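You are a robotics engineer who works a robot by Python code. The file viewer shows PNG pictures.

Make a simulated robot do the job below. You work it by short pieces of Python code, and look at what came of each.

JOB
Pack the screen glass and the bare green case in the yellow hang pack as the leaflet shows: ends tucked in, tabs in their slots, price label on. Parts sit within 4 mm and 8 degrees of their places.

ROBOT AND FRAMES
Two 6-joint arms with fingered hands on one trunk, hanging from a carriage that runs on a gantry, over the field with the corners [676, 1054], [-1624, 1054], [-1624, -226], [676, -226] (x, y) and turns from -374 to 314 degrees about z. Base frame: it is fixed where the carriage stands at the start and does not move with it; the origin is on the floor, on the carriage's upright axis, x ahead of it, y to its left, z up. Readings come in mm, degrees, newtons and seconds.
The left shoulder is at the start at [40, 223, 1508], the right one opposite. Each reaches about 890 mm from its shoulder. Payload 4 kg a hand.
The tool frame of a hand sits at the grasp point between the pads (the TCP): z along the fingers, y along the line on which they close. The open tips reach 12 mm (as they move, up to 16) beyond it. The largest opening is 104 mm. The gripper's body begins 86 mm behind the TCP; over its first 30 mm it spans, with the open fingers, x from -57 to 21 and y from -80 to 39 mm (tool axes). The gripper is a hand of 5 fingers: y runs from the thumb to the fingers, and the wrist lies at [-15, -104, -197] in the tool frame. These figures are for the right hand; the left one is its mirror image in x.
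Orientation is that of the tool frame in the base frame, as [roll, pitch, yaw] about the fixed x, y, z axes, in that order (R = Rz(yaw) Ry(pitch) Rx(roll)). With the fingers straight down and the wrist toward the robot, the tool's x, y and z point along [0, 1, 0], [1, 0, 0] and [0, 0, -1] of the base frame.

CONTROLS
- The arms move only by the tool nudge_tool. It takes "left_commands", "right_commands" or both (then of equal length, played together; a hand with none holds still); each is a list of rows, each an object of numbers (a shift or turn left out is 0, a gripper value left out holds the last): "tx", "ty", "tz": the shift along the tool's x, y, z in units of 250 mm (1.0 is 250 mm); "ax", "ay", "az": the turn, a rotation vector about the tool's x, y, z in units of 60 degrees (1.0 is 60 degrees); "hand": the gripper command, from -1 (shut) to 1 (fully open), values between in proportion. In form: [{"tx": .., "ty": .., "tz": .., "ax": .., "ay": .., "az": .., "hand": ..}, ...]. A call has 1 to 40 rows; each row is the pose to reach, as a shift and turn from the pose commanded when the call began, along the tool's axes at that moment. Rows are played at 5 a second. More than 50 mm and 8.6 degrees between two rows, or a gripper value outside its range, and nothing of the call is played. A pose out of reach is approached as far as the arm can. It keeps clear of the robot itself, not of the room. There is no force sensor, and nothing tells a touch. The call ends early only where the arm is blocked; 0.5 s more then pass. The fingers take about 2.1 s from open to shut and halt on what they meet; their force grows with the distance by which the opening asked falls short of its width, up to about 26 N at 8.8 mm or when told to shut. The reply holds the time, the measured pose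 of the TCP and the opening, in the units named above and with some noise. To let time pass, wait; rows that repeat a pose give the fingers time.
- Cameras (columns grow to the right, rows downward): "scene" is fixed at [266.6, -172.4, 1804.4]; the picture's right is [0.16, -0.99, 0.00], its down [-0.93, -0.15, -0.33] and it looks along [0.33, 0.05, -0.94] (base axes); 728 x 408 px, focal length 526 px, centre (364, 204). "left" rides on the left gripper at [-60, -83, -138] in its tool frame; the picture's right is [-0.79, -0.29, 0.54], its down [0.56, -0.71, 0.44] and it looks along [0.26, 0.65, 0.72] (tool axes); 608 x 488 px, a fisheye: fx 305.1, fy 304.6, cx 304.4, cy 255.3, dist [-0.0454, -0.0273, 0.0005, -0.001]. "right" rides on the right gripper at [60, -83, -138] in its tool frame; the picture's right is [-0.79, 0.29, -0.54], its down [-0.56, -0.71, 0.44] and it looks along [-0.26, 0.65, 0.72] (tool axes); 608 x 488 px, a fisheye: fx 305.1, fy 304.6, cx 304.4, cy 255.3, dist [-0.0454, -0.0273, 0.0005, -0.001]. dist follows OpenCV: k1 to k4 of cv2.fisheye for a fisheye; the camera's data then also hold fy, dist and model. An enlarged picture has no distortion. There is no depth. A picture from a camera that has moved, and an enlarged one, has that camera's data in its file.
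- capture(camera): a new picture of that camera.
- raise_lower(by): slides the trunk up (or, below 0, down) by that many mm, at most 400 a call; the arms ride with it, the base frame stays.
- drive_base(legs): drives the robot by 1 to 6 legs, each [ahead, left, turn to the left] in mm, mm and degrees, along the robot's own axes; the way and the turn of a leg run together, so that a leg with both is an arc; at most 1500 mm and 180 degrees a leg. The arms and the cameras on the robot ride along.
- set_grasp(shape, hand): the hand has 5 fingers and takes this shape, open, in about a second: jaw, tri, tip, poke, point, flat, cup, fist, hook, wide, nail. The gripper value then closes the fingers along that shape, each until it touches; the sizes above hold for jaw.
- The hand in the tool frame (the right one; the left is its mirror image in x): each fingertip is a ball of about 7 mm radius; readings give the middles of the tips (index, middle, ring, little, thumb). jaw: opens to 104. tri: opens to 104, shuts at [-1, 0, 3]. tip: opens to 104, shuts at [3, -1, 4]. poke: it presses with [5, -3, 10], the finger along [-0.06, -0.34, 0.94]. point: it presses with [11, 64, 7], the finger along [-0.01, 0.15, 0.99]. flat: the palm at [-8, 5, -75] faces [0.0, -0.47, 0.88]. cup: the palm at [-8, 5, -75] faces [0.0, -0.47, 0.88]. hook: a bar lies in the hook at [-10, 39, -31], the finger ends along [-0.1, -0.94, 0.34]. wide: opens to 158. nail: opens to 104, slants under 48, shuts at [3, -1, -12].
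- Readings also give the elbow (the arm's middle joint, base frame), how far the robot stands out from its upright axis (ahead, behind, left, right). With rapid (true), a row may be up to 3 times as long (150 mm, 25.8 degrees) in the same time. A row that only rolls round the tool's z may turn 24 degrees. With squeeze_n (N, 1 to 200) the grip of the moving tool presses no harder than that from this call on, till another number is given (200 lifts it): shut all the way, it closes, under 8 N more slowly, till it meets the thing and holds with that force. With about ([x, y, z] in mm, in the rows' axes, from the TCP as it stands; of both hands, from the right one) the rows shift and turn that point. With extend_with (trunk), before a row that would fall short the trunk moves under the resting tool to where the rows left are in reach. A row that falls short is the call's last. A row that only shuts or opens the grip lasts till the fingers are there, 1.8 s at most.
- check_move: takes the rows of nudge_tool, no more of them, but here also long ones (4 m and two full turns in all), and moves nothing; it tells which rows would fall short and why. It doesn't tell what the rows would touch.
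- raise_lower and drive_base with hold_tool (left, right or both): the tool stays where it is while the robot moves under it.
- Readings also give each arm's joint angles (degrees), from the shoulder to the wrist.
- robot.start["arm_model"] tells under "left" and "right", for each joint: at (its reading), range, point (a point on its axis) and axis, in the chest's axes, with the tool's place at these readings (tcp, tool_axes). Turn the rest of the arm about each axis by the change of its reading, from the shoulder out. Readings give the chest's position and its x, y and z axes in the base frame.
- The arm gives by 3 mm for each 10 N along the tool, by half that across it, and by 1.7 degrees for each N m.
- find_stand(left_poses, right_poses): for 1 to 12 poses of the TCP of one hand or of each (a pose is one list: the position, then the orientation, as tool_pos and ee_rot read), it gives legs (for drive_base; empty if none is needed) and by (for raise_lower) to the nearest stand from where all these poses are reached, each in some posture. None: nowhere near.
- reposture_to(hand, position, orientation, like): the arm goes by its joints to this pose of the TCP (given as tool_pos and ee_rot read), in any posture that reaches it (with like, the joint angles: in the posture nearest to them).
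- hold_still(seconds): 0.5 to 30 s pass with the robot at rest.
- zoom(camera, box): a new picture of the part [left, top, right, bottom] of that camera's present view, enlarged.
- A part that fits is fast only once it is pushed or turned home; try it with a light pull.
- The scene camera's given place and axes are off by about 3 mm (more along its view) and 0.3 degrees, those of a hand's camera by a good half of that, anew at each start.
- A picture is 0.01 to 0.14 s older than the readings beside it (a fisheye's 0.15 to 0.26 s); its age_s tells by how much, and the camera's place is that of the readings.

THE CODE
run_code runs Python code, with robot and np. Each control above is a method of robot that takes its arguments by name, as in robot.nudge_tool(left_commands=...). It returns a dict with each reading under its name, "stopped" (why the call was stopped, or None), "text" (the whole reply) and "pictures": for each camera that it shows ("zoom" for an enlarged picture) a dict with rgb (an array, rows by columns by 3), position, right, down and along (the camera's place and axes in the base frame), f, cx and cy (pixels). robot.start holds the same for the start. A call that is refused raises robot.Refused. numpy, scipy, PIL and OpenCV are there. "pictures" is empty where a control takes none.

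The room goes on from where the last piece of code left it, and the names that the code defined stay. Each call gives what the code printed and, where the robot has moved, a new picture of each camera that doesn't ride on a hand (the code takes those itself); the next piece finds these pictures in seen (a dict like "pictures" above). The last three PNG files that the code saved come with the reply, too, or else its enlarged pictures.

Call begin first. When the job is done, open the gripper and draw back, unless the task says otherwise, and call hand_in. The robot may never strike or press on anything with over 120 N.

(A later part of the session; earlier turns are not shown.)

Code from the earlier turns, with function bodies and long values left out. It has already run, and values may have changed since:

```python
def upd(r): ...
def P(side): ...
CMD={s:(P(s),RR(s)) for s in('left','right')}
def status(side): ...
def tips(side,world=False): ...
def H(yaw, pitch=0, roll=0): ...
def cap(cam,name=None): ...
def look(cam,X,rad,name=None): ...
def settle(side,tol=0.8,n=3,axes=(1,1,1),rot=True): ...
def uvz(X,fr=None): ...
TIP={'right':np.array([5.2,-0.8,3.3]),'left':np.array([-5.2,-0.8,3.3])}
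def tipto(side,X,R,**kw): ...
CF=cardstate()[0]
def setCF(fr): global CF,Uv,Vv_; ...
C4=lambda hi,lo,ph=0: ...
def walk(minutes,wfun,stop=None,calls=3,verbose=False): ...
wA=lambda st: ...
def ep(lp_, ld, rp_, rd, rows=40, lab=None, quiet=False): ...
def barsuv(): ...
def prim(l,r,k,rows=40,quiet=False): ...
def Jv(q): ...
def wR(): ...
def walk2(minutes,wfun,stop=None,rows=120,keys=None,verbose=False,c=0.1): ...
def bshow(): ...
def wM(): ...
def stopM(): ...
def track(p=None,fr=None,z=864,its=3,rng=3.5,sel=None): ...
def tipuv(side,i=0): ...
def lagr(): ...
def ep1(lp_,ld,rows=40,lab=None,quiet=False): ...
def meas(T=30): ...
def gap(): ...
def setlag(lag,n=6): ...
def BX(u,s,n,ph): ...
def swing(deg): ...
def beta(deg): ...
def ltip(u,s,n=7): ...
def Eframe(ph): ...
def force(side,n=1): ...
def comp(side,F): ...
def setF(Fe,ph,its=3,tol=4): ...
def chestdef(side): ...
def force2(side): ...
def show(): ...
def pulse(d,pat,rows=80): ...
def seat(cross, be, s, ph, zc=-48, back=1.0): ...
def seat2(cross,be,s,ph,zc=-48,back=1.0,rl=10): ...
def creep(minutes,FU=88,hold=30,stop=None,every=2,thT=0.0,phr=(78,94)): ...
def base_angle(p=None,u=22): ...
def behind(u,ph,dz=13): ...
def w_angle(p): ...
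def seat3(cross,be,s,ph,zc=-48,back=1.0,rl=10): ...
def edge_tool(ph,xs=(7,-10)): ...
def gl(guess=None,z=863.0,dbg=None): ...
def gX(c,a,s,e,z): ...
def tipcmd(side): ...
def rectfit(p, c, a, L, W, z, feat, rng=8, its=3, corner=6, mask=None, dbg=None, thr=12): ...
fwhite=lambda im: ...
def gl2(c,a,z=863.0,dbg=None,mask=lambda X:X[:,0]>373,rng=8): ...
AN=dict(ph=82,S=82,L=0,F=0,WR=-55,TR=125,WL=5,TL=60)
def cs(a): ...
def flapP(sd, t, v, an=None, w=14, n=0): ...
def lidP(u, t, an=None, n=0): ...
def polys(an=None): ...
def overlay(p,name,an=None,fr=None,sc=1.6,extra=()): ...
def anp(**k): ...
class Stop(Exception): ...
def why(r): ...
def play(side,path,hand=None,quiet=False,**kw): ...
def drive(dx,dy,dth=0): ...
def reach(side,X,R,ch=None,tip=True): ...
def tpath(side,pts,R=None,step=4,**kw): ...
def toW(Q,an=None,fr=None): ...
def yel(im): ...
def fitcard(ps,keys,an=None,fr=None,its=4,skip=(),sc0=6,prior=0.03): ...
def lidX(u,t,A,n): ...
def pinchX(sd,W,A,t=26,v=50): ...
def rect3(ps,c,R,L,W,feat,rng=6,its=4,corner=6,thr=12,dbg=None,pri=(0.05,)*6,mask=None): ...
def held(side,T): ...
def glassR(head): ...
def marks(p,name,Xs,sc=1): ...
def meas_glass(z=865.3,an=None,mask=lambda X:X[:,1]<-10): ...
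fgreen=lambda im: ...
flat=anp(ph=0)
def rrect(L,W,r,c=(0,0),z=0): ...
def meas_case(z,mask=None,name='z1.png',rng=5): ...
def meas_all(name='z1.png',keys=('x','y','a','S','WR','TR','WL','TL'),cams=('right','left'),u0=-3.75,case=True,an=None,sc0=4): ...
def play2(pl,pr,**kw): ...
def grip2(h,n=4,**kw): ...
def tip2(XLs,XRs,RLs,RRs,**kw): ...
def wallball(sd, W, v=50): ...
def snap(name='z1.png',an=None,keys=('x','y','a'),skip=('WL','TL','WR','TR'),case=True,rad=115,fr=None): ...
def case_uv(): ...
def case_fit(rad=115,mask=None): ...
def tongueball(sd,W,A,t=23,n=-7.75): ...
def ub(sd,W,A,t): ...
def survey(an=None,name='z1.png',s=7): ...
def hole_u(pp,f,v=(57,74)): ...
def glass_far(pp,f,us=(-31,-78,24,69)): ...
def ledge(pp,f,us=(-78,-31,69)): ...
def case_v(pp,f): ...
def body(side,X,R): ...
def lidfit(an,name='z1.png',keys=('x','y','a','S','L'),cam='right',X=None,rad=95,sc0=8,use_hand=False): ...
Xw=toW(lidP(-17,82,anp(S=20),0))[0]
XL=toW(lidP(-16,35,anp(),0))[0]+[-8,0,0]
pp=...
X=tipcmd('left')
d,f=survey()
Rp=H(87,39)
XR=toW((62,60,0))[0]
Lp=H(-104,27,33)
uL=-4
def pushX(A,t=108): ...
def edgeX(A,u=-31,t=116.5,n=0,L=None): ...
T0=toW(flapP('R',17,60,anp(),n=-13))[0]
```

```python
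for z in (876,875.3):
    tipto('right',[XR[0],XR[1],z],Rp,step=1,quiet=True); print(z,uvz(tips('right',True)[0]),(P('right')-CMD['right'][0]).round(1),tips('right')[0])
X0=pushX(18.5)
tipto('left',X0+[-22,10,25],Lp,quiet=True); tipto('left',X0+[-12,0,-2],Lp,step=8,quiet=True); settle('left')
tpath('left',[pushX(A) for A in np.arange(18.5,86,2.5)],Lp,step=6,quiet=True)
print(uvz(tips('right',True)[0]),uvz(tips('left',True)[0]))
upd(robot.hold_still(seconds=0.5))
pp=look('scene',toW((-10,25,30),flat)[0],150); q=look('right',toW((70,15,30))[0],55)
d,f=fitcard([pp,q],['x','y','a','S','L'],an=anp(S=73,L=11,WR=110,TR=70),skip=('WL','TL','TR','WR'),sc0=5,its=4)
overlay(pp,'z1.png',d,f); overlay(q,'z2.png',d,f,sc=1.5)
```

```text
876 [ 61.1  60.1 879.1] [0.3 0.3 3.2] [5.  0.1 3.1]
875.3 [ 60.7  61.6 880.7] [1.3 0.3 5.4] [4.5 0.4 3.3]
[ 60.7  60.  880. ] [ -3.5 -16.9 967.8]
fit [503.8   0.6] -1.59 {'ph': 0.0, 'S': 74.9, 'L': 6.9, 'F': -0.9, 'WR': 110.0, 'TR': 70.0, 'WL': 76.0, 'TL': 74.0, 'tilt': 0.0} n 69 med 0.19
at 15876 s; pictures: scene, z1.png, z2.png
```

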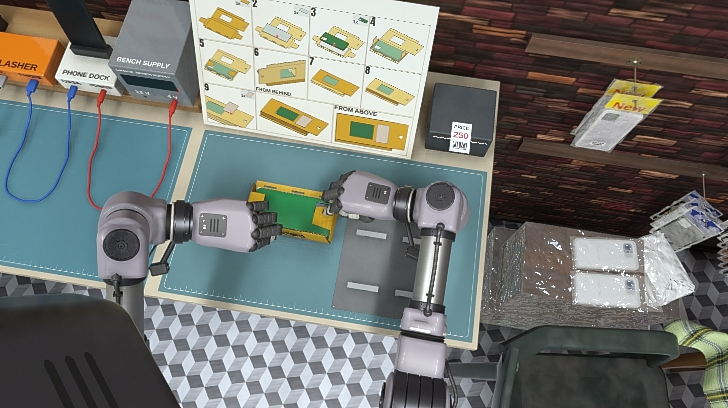

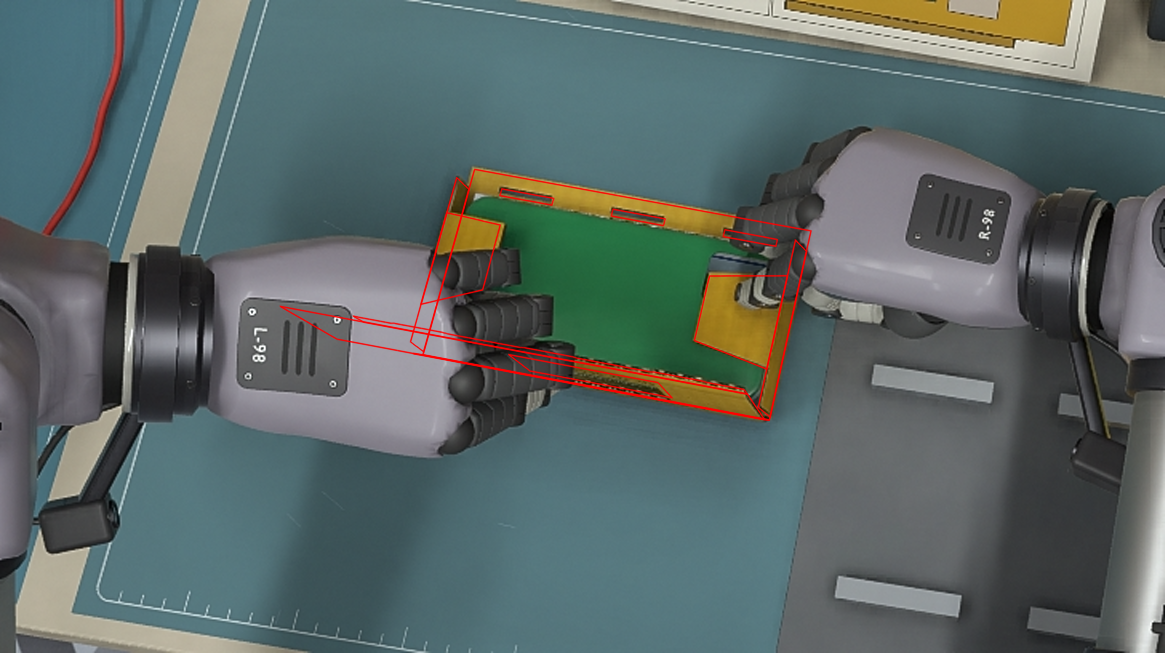

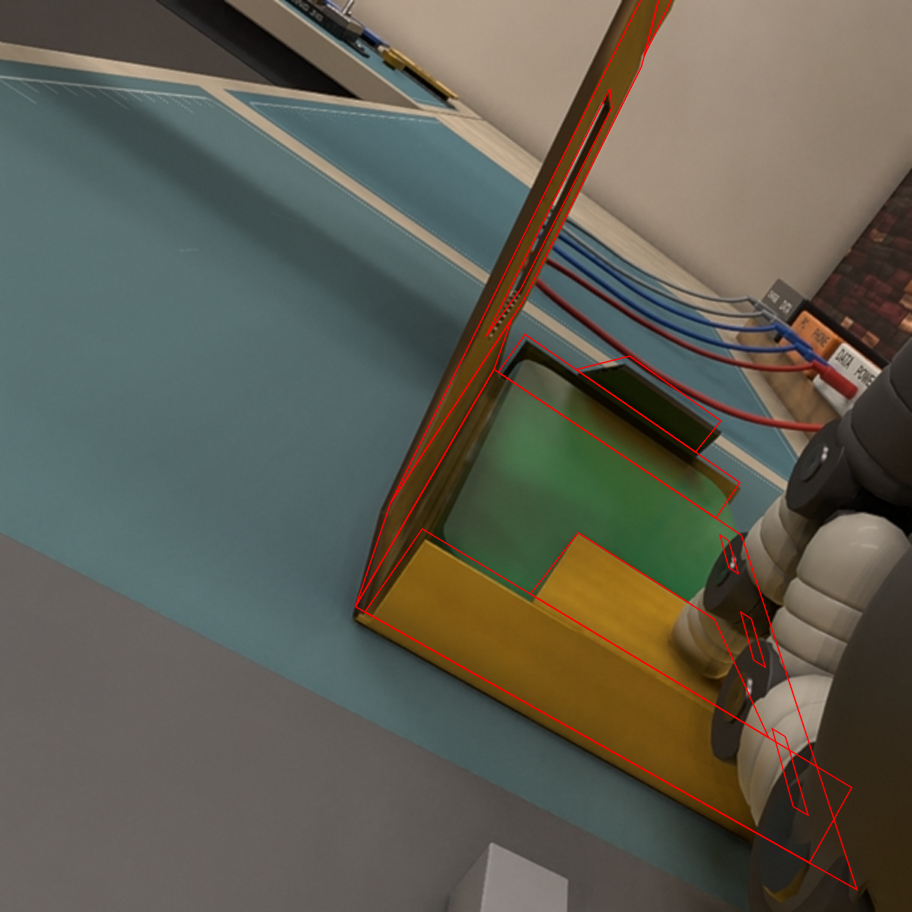

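```python
def lidstep(A0,A1,name,t=108):
    tpath('left',[pushX(A,t) for A in np.arange(A0+2.5,A1+.1,2.5)],Lp,step=6,quiet=True); upd(robot.hold_still(seconds=0.5))
    q=look('right',toW((70,15,25))[0],45); L=max(11,A1-97); overlay(q,name,anp(S=A1-L,L=L,WR=110,TR=70),sc=1.5); print(uvz(tips('right',True)[0]),uvz(tips('left',True)[0])); return q
q1=lidstep(85,107.5,'z1.png'); q2=lidstep(107.5,122.5,'z2.png')
pp=look('scene',toW((-10,25,30),flat)[0],150); overlay(pp,'z3.png',anp(S=97,L=25,WR=110,TR=70))
```

```text
[ 60.6  60.1 880. ] [ -2.1  28.9 965.9]
[ 60.4  60.1 880.1] [ -3.8  51.2 959. ]
at 15881 s; pictures: scene, z1.png, z2.png, z3.png
```

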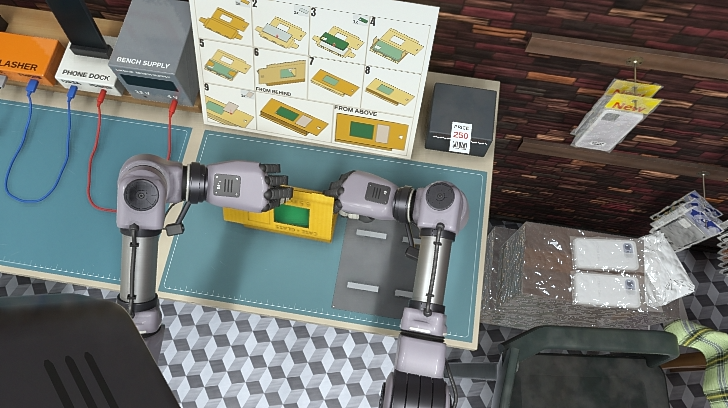

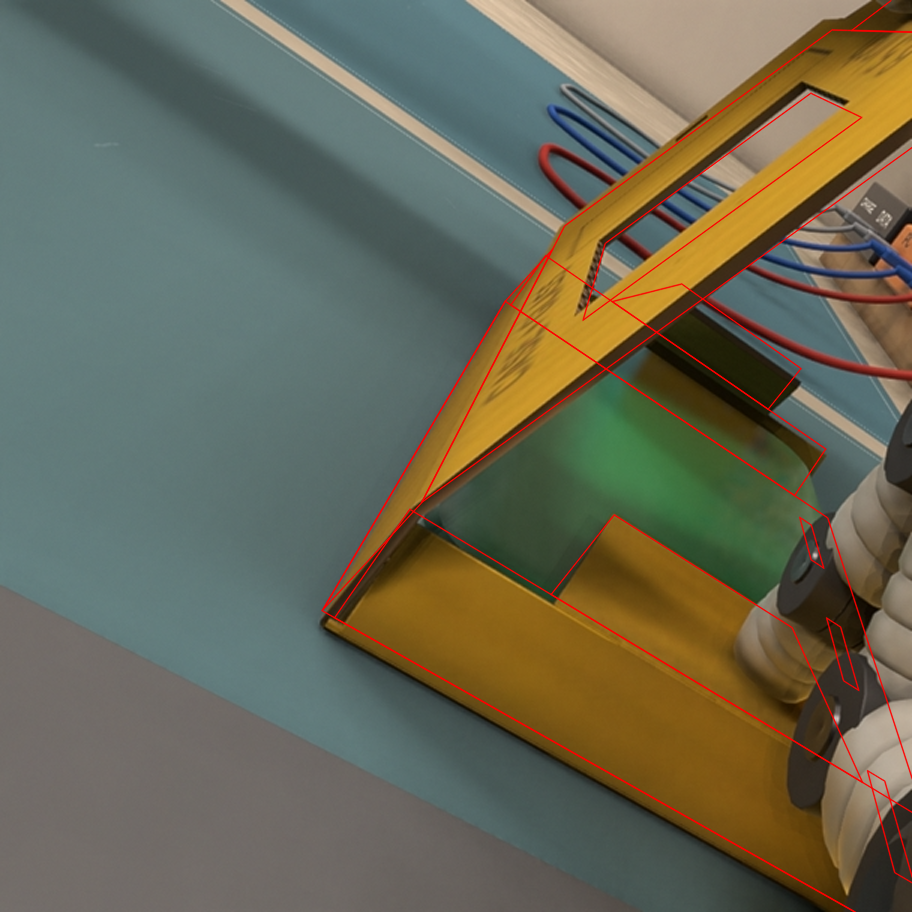

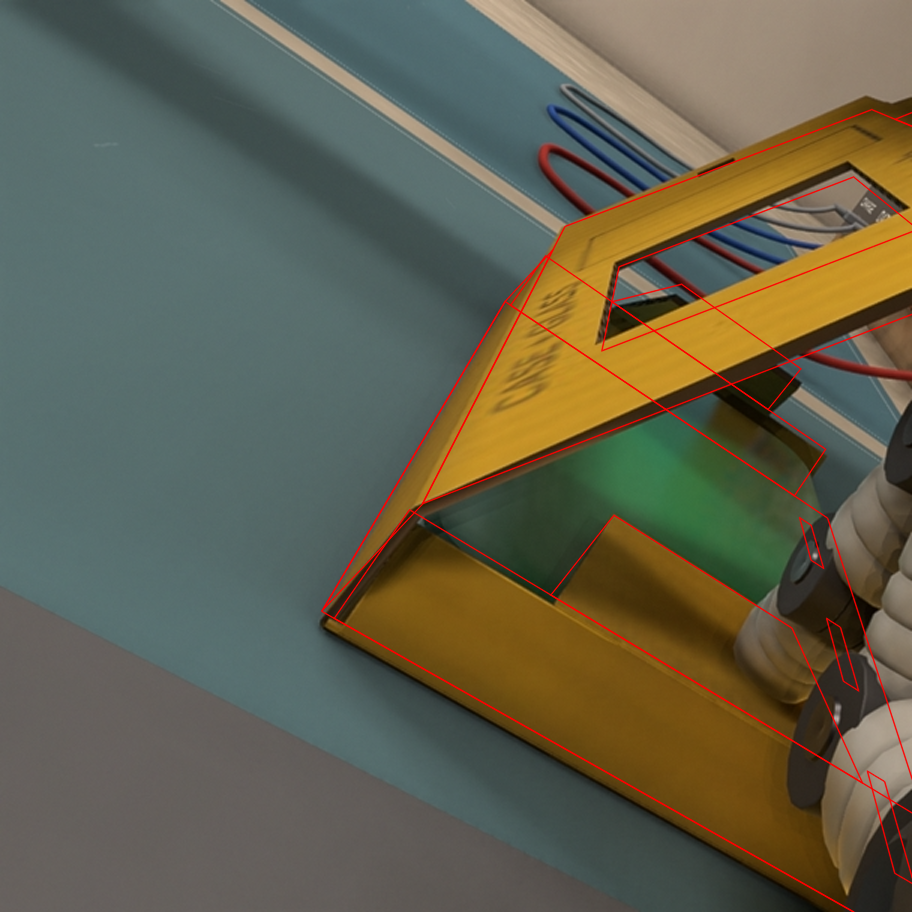

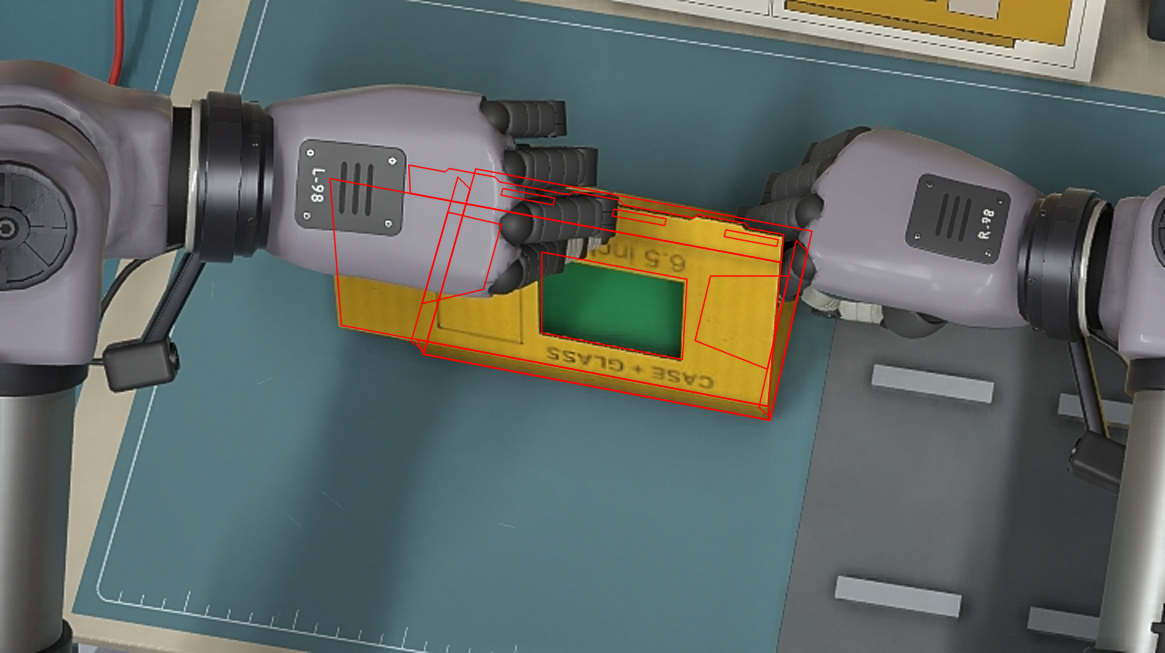

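```python
tpath('left',[pushX(A) for A in (120,117.5,115,112.5)],Lp,step=6,quiet=True)
X=tipcmd('right'); tpath('right',[X+[0,0,6],X+[0,-6,12],X+[0,-22,16],X+[0,-45,18]],Rp,step=2.5,quiet=True); tipto('right',[565,-135,905],H(87,36),quiet=True); upd(robot.hold_still(seconds=0.5))
def endview(an,name,f=None,rad=60): 
    q=look('right',toW((70,50,25),flat,f)[0],rad); overlay(q,name,an,f,sc=1.5); return q
endview(anp(S=96,L=15),'z0.png')
def lidB(A,t,u=-4,n=-7.75,S=96): return toW(lidP(u,t,anp(S=S,L=A-S,F=0),n))[0]
seqA=np.arange(115,140.1,2.5); tpath('left',[lidB(A,t) for A,t in zip(seqA,np.linspace(108,99,len(seqA)))],Lp,step=6,quiet=True); upd(robot.hold_still(seconds=0.5))
pp=look('scene',toW((-10,45,30),flat)[0],150); d,f=fitcard([pp],['x','y','a','L'],an=anp(S=96,L=44),skip=('WL','TL','TR','WR','B'),sc0=5); overlay(pp,'z2.png',d,f); endview(d,'z1.png',f);
```

```text
fit [610.   -4.7] -23.14 {'ph': 0.0, 'S': 96.0, 'L': 8.6, 'F': -0.9, 'WR': 87.0, 'TR': 57.0, 'WL': 76.0, 'TL': 74.0, 'tilt': 0.0} n 13 med 17.93
at 15892 s; pictures: scene, z0.png, z2.png, z1.png
```

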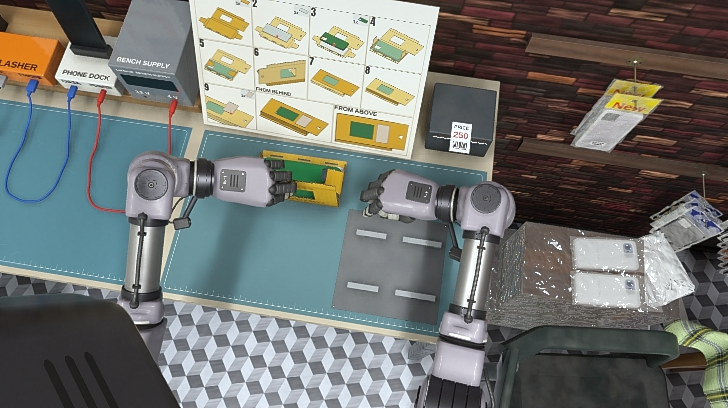

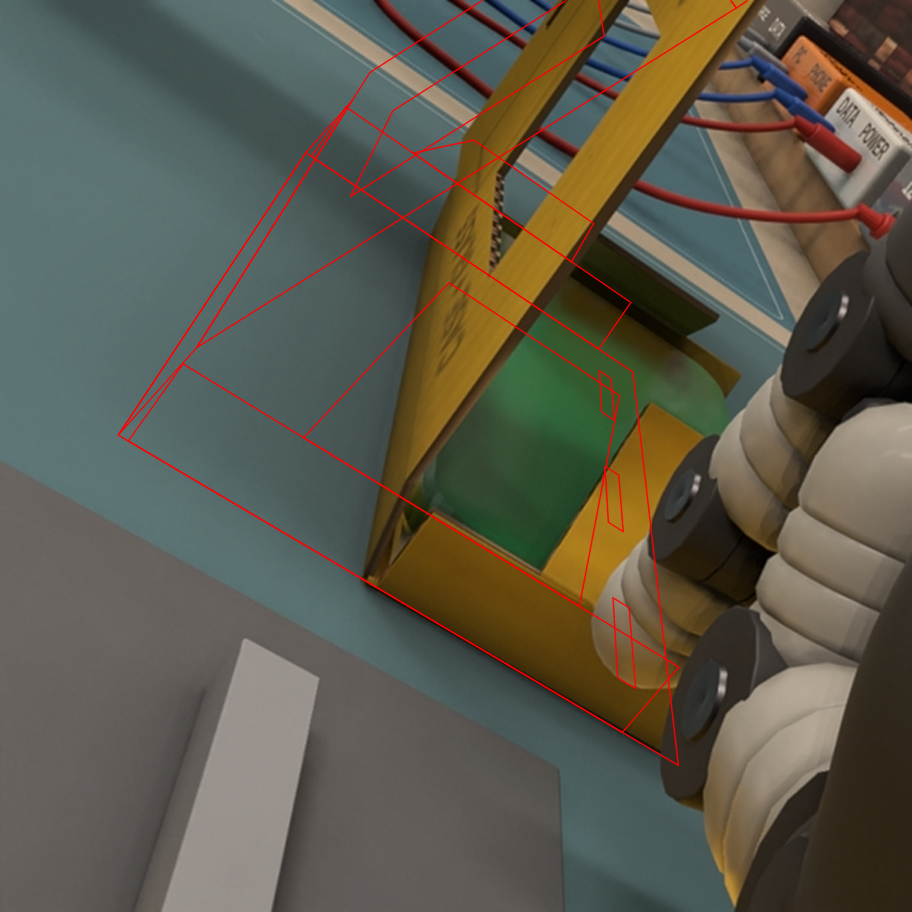

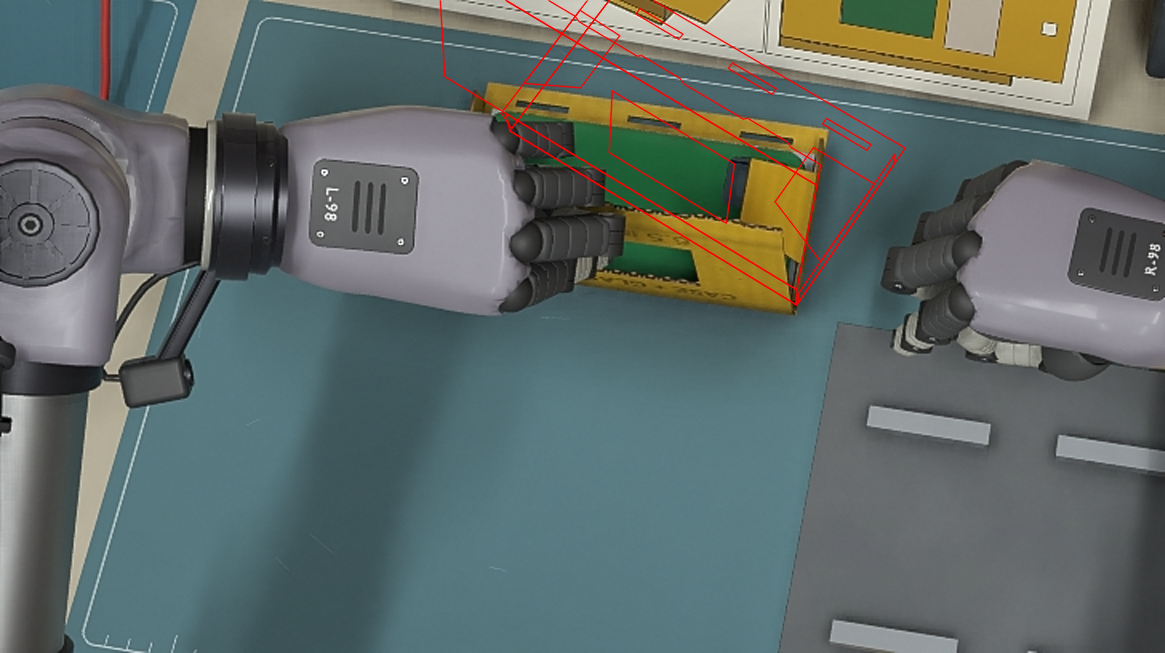

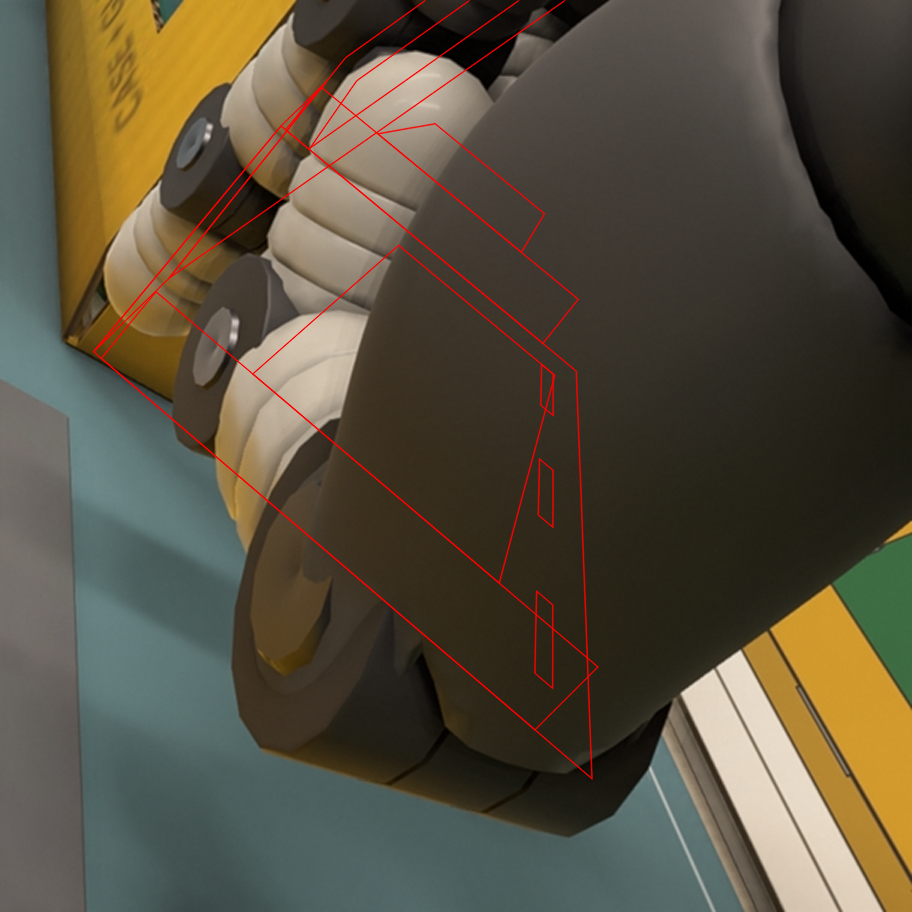

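```python
X=tipcmd('left'); tpath('left',[X+[-20,0,6],X+[-45,0,12]],Lp,step=2.5,quiet=True); tipto('left',[480,140,985],H(-92,25,10),quiet=True)
tipto('right',[600,-175,935],H(87,28),quiet=True); upd(robot.hold_still(seconds=0.5))
pp=look('scene',(610,0,890),140); q=look('right',(610,-60,885),70)
d,f=fitcard([pp],['x','y','a','S'],an=anp(S=80,L=5),fr=((572,-2),0),skip=('TL','TR'),sc0=8,its=5)
d,f=fitcard([pp,q],['x','y','a','S','L'],an=d,fr=f,skip=('TL','TR'),sc0=3)
overlay(pp,'z1.png',d,f); overlay(q,'z2.png',d,f,sc=1.5)
```

```text
fit [571.9  -1. ] 0.9 {'ph': 0.0, 'S': 72.5, 'L': 5.0, 'F': -0.9, 'WR': 87.0, 'TR': 57.0, 'WL': 76.0, 'TL': 74.0, 'tilt': 0.0} n 164 med 0.25
fit [572.2  -1. ] 0.87 {'ph': 0.0, 'S': 70.4, 'L': 7.4, 'F': -0.9, 'WR': 87.0, 'TR': 57.0, 'WL': 76.0, 'TL': 74.0, 'tilt': 0.0} n 187 med 0.21
at 15899 s; pictures: scene, z1.png, z2.png
```

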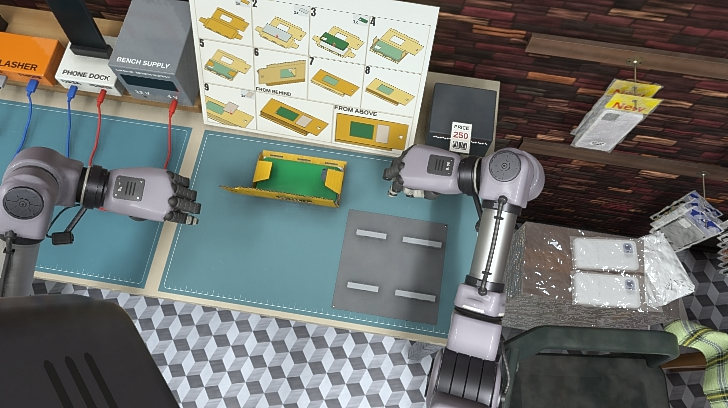

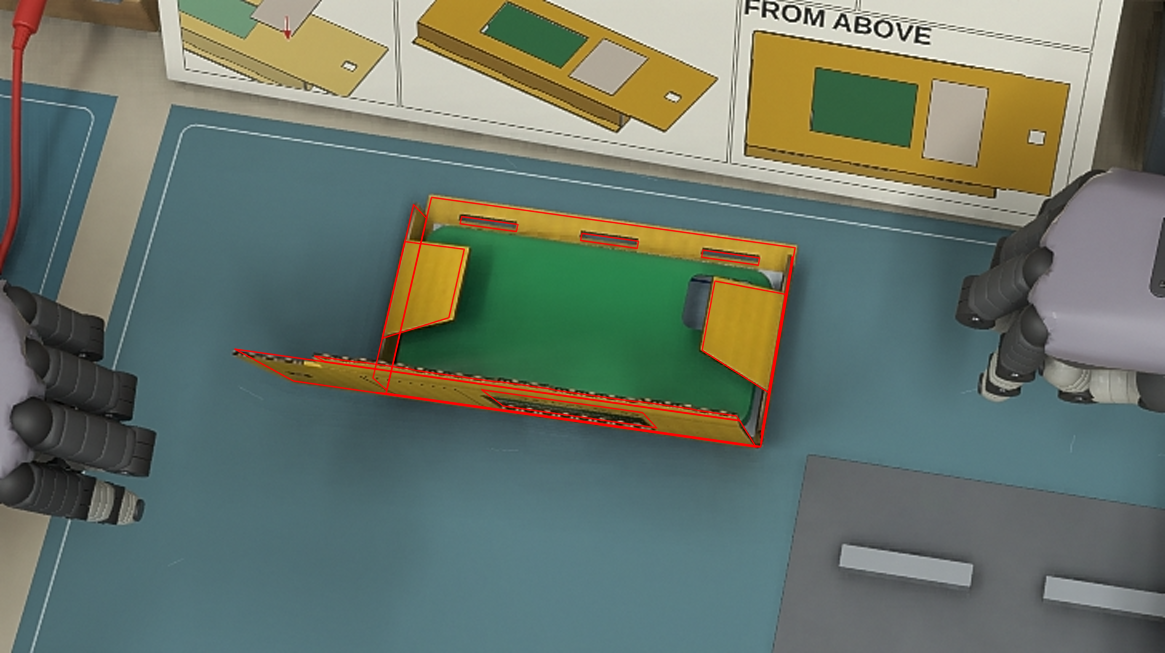

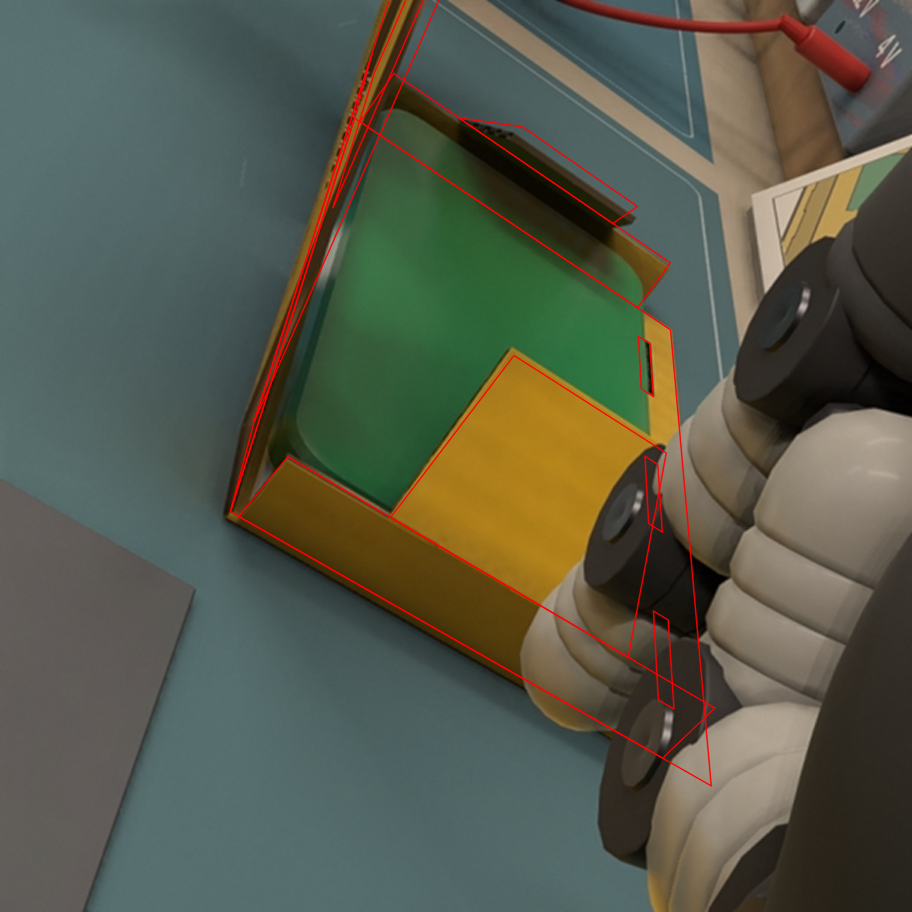

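```python
import inspect
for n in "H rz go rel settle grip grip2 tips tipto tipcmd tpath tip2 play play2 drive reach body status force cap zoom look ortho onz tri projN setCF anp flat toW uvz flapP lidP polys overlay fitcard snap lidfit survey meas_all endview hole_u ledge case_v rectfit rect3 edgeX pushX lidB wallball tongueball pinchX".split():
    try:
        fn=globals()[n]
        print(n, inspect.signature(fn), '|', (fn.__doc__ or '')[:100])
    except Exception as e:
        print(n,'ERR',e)
print(CF, AN)
print(d, f)
status()
```

```text
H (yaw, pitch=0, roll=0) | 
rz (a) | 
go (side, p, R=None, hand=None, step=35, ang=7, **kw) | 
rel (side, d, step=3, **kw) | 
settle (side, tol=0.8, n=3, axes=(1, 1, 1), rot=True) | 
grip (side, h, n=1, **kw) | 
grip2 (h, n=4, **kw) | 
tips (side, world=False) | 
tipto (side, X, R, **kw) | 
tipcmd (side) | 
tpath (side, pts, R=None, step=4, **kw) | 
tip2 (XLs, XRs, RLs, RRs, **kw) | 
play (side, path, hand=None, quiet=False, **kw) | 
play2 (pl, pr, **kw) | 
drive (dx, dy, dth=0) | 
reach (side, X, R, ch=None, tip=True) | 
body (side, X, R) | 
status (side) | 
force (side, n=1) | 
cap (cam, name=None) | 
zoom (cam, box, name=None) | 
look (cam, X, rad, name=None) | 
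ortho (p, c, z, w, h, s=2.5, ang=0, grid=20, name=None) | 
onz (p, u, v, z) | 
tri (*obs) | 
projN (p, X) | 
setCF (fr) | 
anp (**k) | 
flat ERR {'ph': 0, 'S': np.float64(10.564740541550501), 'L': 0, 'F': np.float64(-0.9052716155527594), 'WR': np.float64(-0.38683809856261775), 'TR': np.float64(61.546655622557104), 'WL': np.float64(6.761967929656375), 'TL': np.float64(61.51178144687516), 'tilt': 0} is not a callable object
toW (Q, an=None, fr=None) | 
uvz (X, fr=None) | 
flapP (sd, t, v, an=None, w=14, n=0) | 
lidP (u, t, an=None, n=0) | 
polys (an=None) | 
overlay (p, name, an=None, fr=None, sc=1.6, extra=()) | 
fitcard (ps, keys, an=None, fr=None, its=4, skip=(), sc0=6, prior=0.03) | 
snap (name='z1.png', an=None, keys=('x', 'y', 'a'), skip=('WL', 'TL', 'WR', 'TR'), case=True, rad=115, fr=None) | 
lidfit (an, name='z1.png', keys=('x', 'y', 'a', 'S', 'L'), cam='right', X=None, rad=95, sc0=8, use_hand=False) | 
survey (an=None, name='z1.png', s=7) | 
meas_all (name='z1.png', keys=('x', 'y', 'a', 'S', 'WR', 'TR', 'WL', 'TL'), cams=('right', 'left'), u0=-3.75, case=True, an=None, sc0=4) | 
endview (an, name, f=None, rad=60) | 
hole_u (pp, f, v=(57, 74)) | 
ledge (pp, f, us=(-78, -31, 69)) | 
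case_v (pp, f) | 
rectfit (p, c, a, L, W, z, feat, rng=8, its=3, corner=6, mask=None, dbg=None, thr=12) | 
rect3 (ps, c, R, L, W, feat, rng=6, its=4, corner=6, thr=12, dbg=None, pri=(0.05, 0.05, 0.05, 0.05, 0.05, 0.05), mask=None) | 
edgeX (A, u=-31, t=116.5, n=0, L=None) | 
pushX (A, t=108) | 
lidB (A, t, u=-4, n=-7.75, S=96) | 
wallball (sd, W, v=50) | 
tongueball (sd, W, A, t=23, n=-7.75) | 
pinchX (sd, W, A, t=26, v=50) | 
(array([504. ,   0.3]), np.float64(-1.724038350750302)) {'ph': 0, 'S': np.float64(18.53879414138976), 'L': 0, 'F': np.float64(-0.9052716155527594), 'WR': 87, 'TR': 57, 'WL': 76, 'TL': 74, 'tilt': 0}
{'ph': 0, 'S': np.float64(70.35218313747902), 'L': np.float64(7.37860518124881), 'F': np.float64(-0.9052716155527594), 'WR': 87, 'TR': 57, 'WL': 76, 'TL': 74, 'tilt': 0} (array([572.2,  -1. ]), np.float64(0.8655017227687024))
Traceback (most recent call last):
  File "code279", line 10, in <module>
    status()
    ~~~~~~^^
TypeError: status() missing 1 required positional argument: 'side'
at 15899 s; pictures: none, as the robot has not moved
```

```python
setCF(f); AN.update(S=70,L=7)
print(status('left')); print(status('right'))
import dis
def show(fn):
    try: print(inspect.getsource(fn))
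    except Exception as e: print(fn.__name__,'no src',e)
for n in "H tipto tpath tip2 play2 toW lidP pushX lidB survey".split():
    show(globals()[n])
p=look('scene',[572+50,0,880],130,'z1.png')
pl=cap('left','z2.png'); pr=cap('right','z3.png')
```

```text
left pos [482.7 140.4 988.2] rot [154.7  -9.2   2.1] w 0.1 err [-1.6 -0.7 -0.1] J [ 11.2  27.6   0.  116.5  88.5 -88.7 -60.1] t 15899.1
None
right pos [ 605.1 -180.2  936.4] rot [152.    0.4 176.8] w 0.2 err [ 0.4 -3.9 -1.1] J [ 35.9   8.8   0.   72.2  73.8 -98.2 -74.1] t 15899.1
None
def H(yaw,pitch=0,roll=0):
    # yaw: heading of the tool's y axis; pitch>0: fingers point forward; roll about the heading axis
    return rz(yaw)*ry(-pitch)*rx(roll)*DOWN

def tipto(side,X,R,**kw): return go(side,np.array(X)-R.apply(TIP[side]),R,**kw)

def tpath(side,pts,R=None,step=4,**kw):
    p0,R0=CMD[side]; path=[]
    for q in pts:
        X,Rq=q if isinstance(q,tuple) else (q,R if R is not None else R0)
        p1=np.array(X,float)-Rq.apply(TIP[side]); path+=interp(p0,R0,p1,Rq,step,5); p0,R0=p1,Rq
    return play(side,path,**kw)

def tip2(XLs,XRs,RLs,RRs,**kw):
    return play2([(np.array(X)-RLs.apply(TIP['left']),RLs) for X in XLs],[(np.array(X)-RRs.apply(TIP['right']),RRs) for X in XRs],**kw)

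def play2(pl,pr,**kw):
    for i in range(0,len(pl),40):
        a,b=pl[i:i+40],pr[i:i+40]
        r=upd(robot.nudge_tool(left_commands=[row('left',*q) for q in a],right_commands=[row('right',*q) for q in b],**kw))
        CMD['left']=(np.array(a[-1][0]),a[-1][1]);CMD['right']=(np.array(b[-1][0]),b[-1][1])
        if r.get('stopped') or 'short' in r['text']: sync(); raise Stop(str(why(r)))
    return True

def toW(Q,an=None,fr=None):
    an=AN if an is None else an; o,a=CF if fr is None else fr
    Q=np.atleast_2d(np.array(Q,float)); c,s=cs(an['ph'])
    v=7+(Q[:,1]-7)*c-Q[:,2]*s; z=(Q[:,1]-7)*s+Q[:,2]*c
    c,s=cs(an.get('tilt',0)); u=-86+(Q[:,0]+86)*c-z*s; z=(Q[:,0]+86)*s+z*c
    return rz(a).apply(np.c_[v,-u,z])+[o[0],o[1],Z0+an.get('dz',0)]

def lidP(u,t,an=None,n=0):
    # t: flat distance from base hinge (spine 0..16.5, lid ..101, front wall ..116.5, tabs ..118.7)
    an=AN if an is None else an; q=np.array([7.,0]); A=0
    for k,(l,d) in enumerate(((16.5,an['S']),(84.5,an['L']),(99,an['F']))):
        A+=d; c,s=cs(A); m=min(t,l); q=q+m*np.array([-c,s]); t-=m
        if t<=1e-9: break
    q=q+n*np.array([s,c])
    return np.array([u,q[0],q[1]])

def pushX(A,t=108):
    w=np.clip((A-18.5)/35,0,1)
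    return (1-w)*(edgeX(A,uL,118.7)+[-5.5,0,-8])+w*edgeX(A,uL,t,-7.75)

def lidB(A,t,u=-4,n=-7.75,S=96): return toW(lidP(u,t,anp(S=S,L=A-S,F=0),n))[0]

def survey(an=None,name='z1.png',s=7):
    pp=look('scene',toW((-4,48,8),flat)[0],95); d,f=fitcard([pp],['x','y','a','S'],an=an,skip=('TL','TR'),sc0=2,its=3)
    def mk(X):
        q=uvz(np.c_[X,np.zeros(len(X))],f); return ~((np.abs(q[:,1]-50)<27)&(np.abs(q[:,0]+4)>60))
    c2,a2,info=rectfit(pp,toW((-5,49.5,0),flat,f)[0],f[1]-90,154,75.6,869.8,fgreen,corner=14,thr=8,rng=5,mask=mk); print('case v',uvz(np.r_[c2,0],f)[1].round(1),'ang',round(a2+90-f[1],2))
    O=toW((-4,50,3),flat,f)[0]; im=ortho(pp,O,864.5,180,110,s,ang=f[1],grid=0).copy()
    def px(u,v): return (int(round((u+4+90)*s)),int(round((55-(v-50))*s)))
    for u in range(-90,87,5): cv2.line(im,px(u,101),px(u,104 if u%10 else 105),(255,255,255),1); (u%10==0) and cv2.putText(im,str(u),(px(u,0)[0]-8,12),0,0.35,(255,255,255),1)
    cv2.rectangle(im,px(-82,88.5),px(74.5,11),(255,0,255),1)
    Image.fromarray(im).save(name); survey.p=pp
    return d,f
at 15899 s; pictures: z1.png, z2.png, z3.png
```

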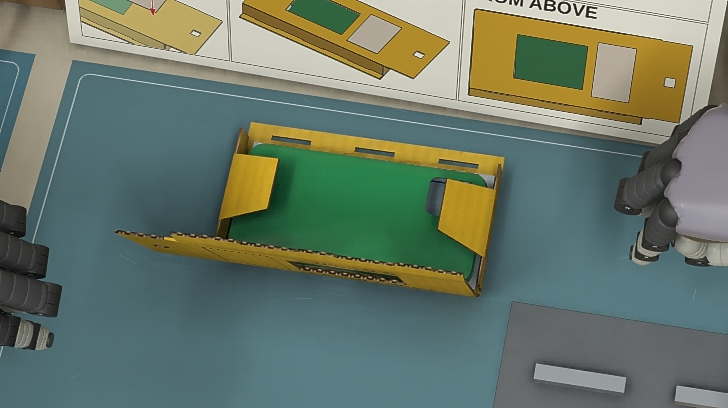

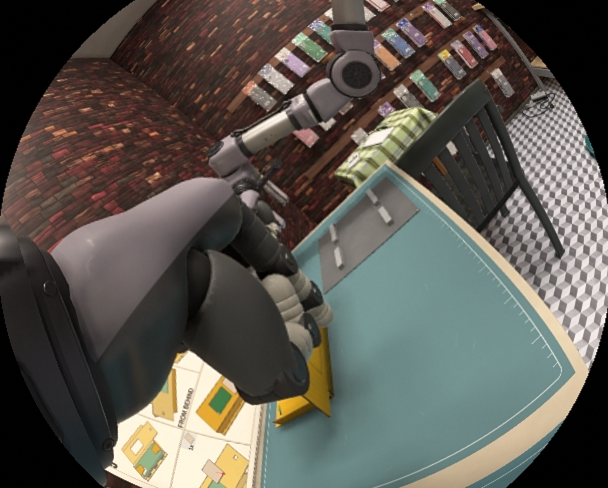

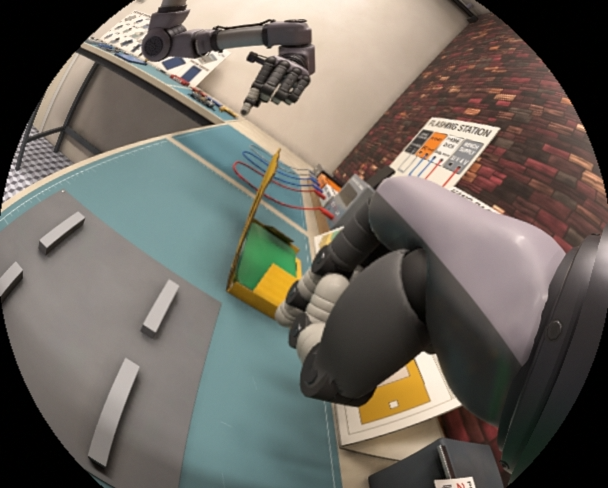

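```python
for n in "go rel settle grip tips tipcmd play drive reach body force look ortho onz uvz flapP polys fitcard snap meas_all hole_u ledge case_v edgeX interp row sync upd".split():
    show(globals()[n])
print(TIP)
cap('scene','z1.png')
p=look('scene',[760,0,960],170,'z2.png')
```

```text
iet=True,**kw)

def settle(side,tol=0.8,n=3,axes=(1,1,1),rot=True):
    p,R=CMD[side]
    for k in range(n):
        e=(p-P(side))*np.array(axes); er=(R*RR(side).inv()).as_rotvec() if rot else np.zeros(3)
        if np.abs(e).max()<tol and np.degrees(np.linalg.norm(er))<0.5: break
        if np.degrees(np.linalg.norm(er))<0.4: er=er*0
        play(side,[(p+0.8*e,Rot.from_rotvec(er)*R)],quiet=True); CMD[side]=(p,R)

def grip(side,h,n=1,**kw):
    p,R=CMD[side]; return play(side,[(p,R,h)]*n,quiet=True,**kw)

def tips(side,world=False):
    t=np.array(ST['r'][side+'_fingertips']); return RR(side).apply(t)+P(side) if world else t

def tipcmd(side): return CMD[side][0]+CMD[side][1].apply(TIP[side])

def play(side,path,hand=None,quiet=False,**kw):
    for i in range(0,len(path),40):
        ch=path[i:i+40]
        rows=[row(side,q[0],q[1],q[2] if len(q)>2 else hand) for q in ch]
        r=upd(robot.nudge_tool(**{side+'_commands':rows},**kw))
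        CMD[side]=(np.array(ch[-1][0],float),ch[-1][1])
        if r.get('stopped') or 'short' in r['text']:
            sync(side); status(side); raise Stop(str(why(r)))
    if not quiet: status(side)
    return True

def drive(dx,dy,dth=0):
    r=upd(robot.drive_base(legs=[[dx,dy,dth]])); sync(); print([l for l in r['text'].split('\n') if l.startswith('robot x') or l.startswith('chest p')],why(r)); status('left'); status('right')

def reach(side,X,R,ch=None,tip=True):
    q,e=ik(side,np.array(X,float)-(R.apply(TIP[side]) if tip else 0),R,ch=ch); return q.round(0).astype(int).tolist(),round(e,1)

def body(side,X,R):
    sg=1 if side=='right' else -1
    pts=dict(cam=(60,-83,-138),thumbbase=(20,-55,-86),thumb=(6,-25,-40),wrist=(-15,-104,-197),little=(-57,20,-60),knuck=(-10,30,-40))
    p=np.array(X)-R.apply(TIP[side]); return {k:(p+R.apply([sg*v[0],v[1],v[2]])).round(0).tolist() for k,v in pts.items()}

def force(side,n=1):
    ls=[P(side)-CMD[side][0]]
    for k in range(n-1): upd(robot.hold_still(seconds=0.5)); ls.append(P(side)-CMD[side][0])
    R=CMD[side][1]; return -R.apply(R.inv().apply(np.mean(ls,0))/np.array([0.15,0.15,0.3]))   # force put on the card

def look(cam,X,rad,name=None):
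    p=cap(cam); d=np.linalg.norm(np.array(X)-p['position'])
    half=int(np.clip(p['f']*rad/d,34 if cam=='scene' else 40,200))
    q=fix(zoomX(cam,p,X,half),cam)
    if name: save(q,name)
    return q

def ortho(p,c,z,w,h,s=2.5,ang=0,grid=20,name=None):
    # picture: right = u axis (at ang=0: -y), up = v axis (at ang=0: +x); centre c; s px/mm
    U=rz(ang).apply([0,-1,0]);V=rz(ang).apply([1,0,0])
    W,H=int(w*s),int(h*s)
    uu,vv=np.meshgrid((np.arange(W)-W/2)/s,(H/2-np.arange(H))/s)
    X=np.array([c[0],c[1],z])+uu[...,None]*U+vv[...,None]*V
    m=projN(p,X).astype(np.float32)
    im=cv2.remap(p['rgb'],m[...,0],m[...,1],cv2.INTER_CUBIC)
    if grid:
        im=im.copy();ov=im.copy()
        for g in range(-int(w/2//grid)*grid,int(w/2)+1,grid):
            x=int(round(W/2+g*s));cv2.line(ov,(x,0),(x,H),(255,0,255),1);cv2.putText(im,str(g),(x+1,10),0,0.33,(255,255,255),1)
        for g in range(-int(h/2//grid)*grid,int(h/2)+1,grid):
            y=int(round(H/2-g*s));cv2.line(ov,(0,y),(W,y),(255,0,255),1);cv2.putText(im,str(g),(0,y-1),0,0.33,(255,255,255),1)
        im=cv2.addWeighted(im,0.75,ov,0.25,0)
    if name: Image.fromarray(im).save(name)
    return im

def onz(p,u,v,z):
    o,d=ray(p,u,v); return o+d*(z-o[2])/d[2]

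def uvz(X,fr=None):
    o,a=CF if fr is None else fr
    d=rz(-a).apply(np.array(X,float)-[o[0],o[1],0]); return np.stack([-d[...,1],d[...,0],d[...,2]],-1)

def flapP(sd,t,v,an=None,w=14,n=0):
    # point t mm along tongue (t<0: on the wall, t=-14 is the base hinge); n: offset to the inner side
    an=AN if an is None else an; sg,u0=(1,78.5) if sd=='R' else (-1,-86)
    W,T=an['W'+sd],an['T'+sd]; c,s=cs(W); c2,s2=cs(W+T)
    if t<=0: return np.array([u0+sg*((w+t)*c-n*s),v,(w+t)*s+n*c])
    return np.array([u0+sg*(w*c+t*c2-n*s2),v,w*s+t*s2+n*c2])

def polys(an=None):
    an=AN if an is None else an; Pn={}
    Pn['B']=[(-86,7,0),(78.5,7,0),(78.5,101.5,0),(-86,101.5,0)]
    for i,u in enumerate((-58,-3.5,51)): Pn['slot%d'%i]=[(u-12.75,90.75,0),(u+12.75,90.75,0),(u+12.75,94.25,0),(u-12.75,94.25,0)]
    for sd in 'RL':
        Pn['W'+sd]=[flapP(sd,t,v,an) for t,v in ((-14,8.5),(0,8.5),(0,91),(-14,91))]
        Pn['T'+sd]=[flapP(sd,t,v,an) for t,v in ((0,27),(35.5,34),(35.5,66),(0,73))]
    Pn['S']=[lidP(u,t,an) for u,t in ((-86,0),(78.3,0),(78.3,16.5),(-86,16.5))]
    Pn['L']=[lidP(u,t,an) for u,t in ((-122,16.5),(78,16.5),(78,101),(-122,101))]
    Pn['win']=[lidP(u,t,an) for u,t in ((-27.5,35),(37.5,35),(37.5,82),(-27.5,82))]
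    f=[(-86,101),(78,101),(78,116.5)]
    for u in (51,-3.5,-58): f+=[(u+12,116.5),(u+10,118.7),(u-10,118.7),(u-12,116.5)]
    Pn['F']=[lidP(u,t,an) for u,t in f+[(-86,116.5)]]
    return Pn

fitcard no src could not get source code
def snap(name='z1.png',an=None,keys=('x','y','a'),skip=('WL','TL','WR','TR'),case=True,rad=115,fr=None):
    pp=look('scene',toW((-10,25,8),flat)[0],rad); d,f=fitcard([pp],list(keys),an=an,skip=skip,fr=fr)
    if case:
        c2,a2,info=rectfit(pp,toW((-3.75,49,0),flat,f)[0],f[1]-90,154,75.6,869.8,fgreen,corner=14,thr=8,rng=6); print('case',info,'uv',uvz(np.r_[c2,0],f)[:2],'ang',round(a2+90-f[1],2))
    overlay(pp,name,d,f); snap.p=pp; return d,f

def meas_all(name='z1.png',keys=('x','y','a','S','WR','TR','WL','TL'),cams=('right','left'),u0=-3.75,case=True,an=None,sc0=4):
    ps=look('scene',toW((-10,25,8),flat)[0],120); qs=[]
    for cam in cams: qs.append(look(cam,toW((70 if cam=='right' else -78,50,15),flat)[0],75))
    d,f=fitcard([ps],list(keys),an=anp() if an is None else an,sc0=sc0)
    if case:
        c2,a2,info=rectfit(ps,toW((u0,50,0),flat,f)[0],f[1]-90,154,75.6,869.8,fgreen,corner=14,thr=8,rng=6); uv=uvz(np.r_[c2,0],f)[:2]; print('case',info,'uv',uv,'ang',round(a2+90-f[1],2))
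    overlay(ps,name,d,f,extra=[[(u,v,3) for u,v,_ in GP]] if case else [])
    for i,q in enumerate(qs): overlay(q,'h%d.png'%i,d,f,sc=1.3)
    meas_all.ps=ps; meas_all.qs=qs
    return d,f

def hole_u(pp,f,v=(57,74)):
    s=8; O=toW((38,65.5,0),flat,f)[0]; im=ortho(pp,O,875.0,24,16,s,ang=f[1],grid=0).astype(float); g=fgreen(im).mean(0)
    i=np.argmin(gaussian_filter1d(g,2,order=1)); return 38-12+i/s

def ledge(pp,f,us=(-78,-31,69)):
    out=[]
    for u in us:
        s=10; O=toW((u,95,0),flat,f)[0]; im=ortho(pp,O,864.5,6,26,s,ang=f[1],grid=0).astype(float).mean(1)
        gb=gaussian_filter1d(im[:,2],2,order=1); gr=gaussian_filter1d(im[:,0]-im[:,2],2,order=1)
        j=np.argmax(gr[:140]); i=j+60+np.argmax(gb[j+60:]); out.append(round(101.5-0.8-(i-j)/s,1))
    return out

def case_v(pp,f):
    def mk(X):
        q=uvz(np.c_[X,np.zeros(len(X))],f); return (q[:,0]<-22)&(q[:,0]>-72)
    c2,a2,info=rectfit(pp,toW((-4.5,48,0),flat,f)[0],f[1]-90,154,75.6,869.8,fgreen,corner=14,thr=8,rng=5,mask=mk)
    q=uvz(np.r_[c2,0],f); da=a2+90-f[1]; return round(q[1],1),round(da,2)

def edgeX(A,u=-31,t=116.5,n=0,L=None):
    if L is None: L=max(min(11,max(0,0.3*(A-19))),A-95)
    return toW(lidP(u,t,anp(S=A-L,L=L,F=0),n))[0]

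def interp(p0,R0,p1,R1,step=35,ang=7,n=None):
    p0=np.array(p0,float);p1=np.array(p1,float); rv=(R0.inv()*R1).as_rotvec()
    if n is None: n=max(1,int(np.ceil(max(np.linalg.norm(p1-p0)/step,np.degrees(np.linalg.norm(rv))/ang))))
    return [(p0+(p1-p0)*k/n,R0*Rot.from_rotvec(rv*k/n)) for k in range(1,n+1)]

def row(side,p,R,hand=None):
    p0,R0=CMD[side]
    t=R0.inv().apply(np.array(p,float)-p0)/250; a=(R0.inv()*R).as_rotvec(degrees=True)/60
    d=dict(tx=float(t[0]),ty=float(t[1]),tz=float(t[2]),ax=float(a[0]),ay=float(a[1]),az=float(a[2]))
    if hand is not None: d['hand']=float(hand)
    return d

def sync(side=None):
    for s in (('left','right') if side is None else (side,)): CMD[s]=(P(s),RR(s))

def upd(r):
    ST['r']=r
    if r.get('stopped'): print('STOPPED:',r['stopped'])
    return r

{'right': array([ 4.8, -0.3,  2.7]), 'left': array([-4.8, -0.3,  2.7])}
at 15899 s; pictures: z1.png, z2.png
```

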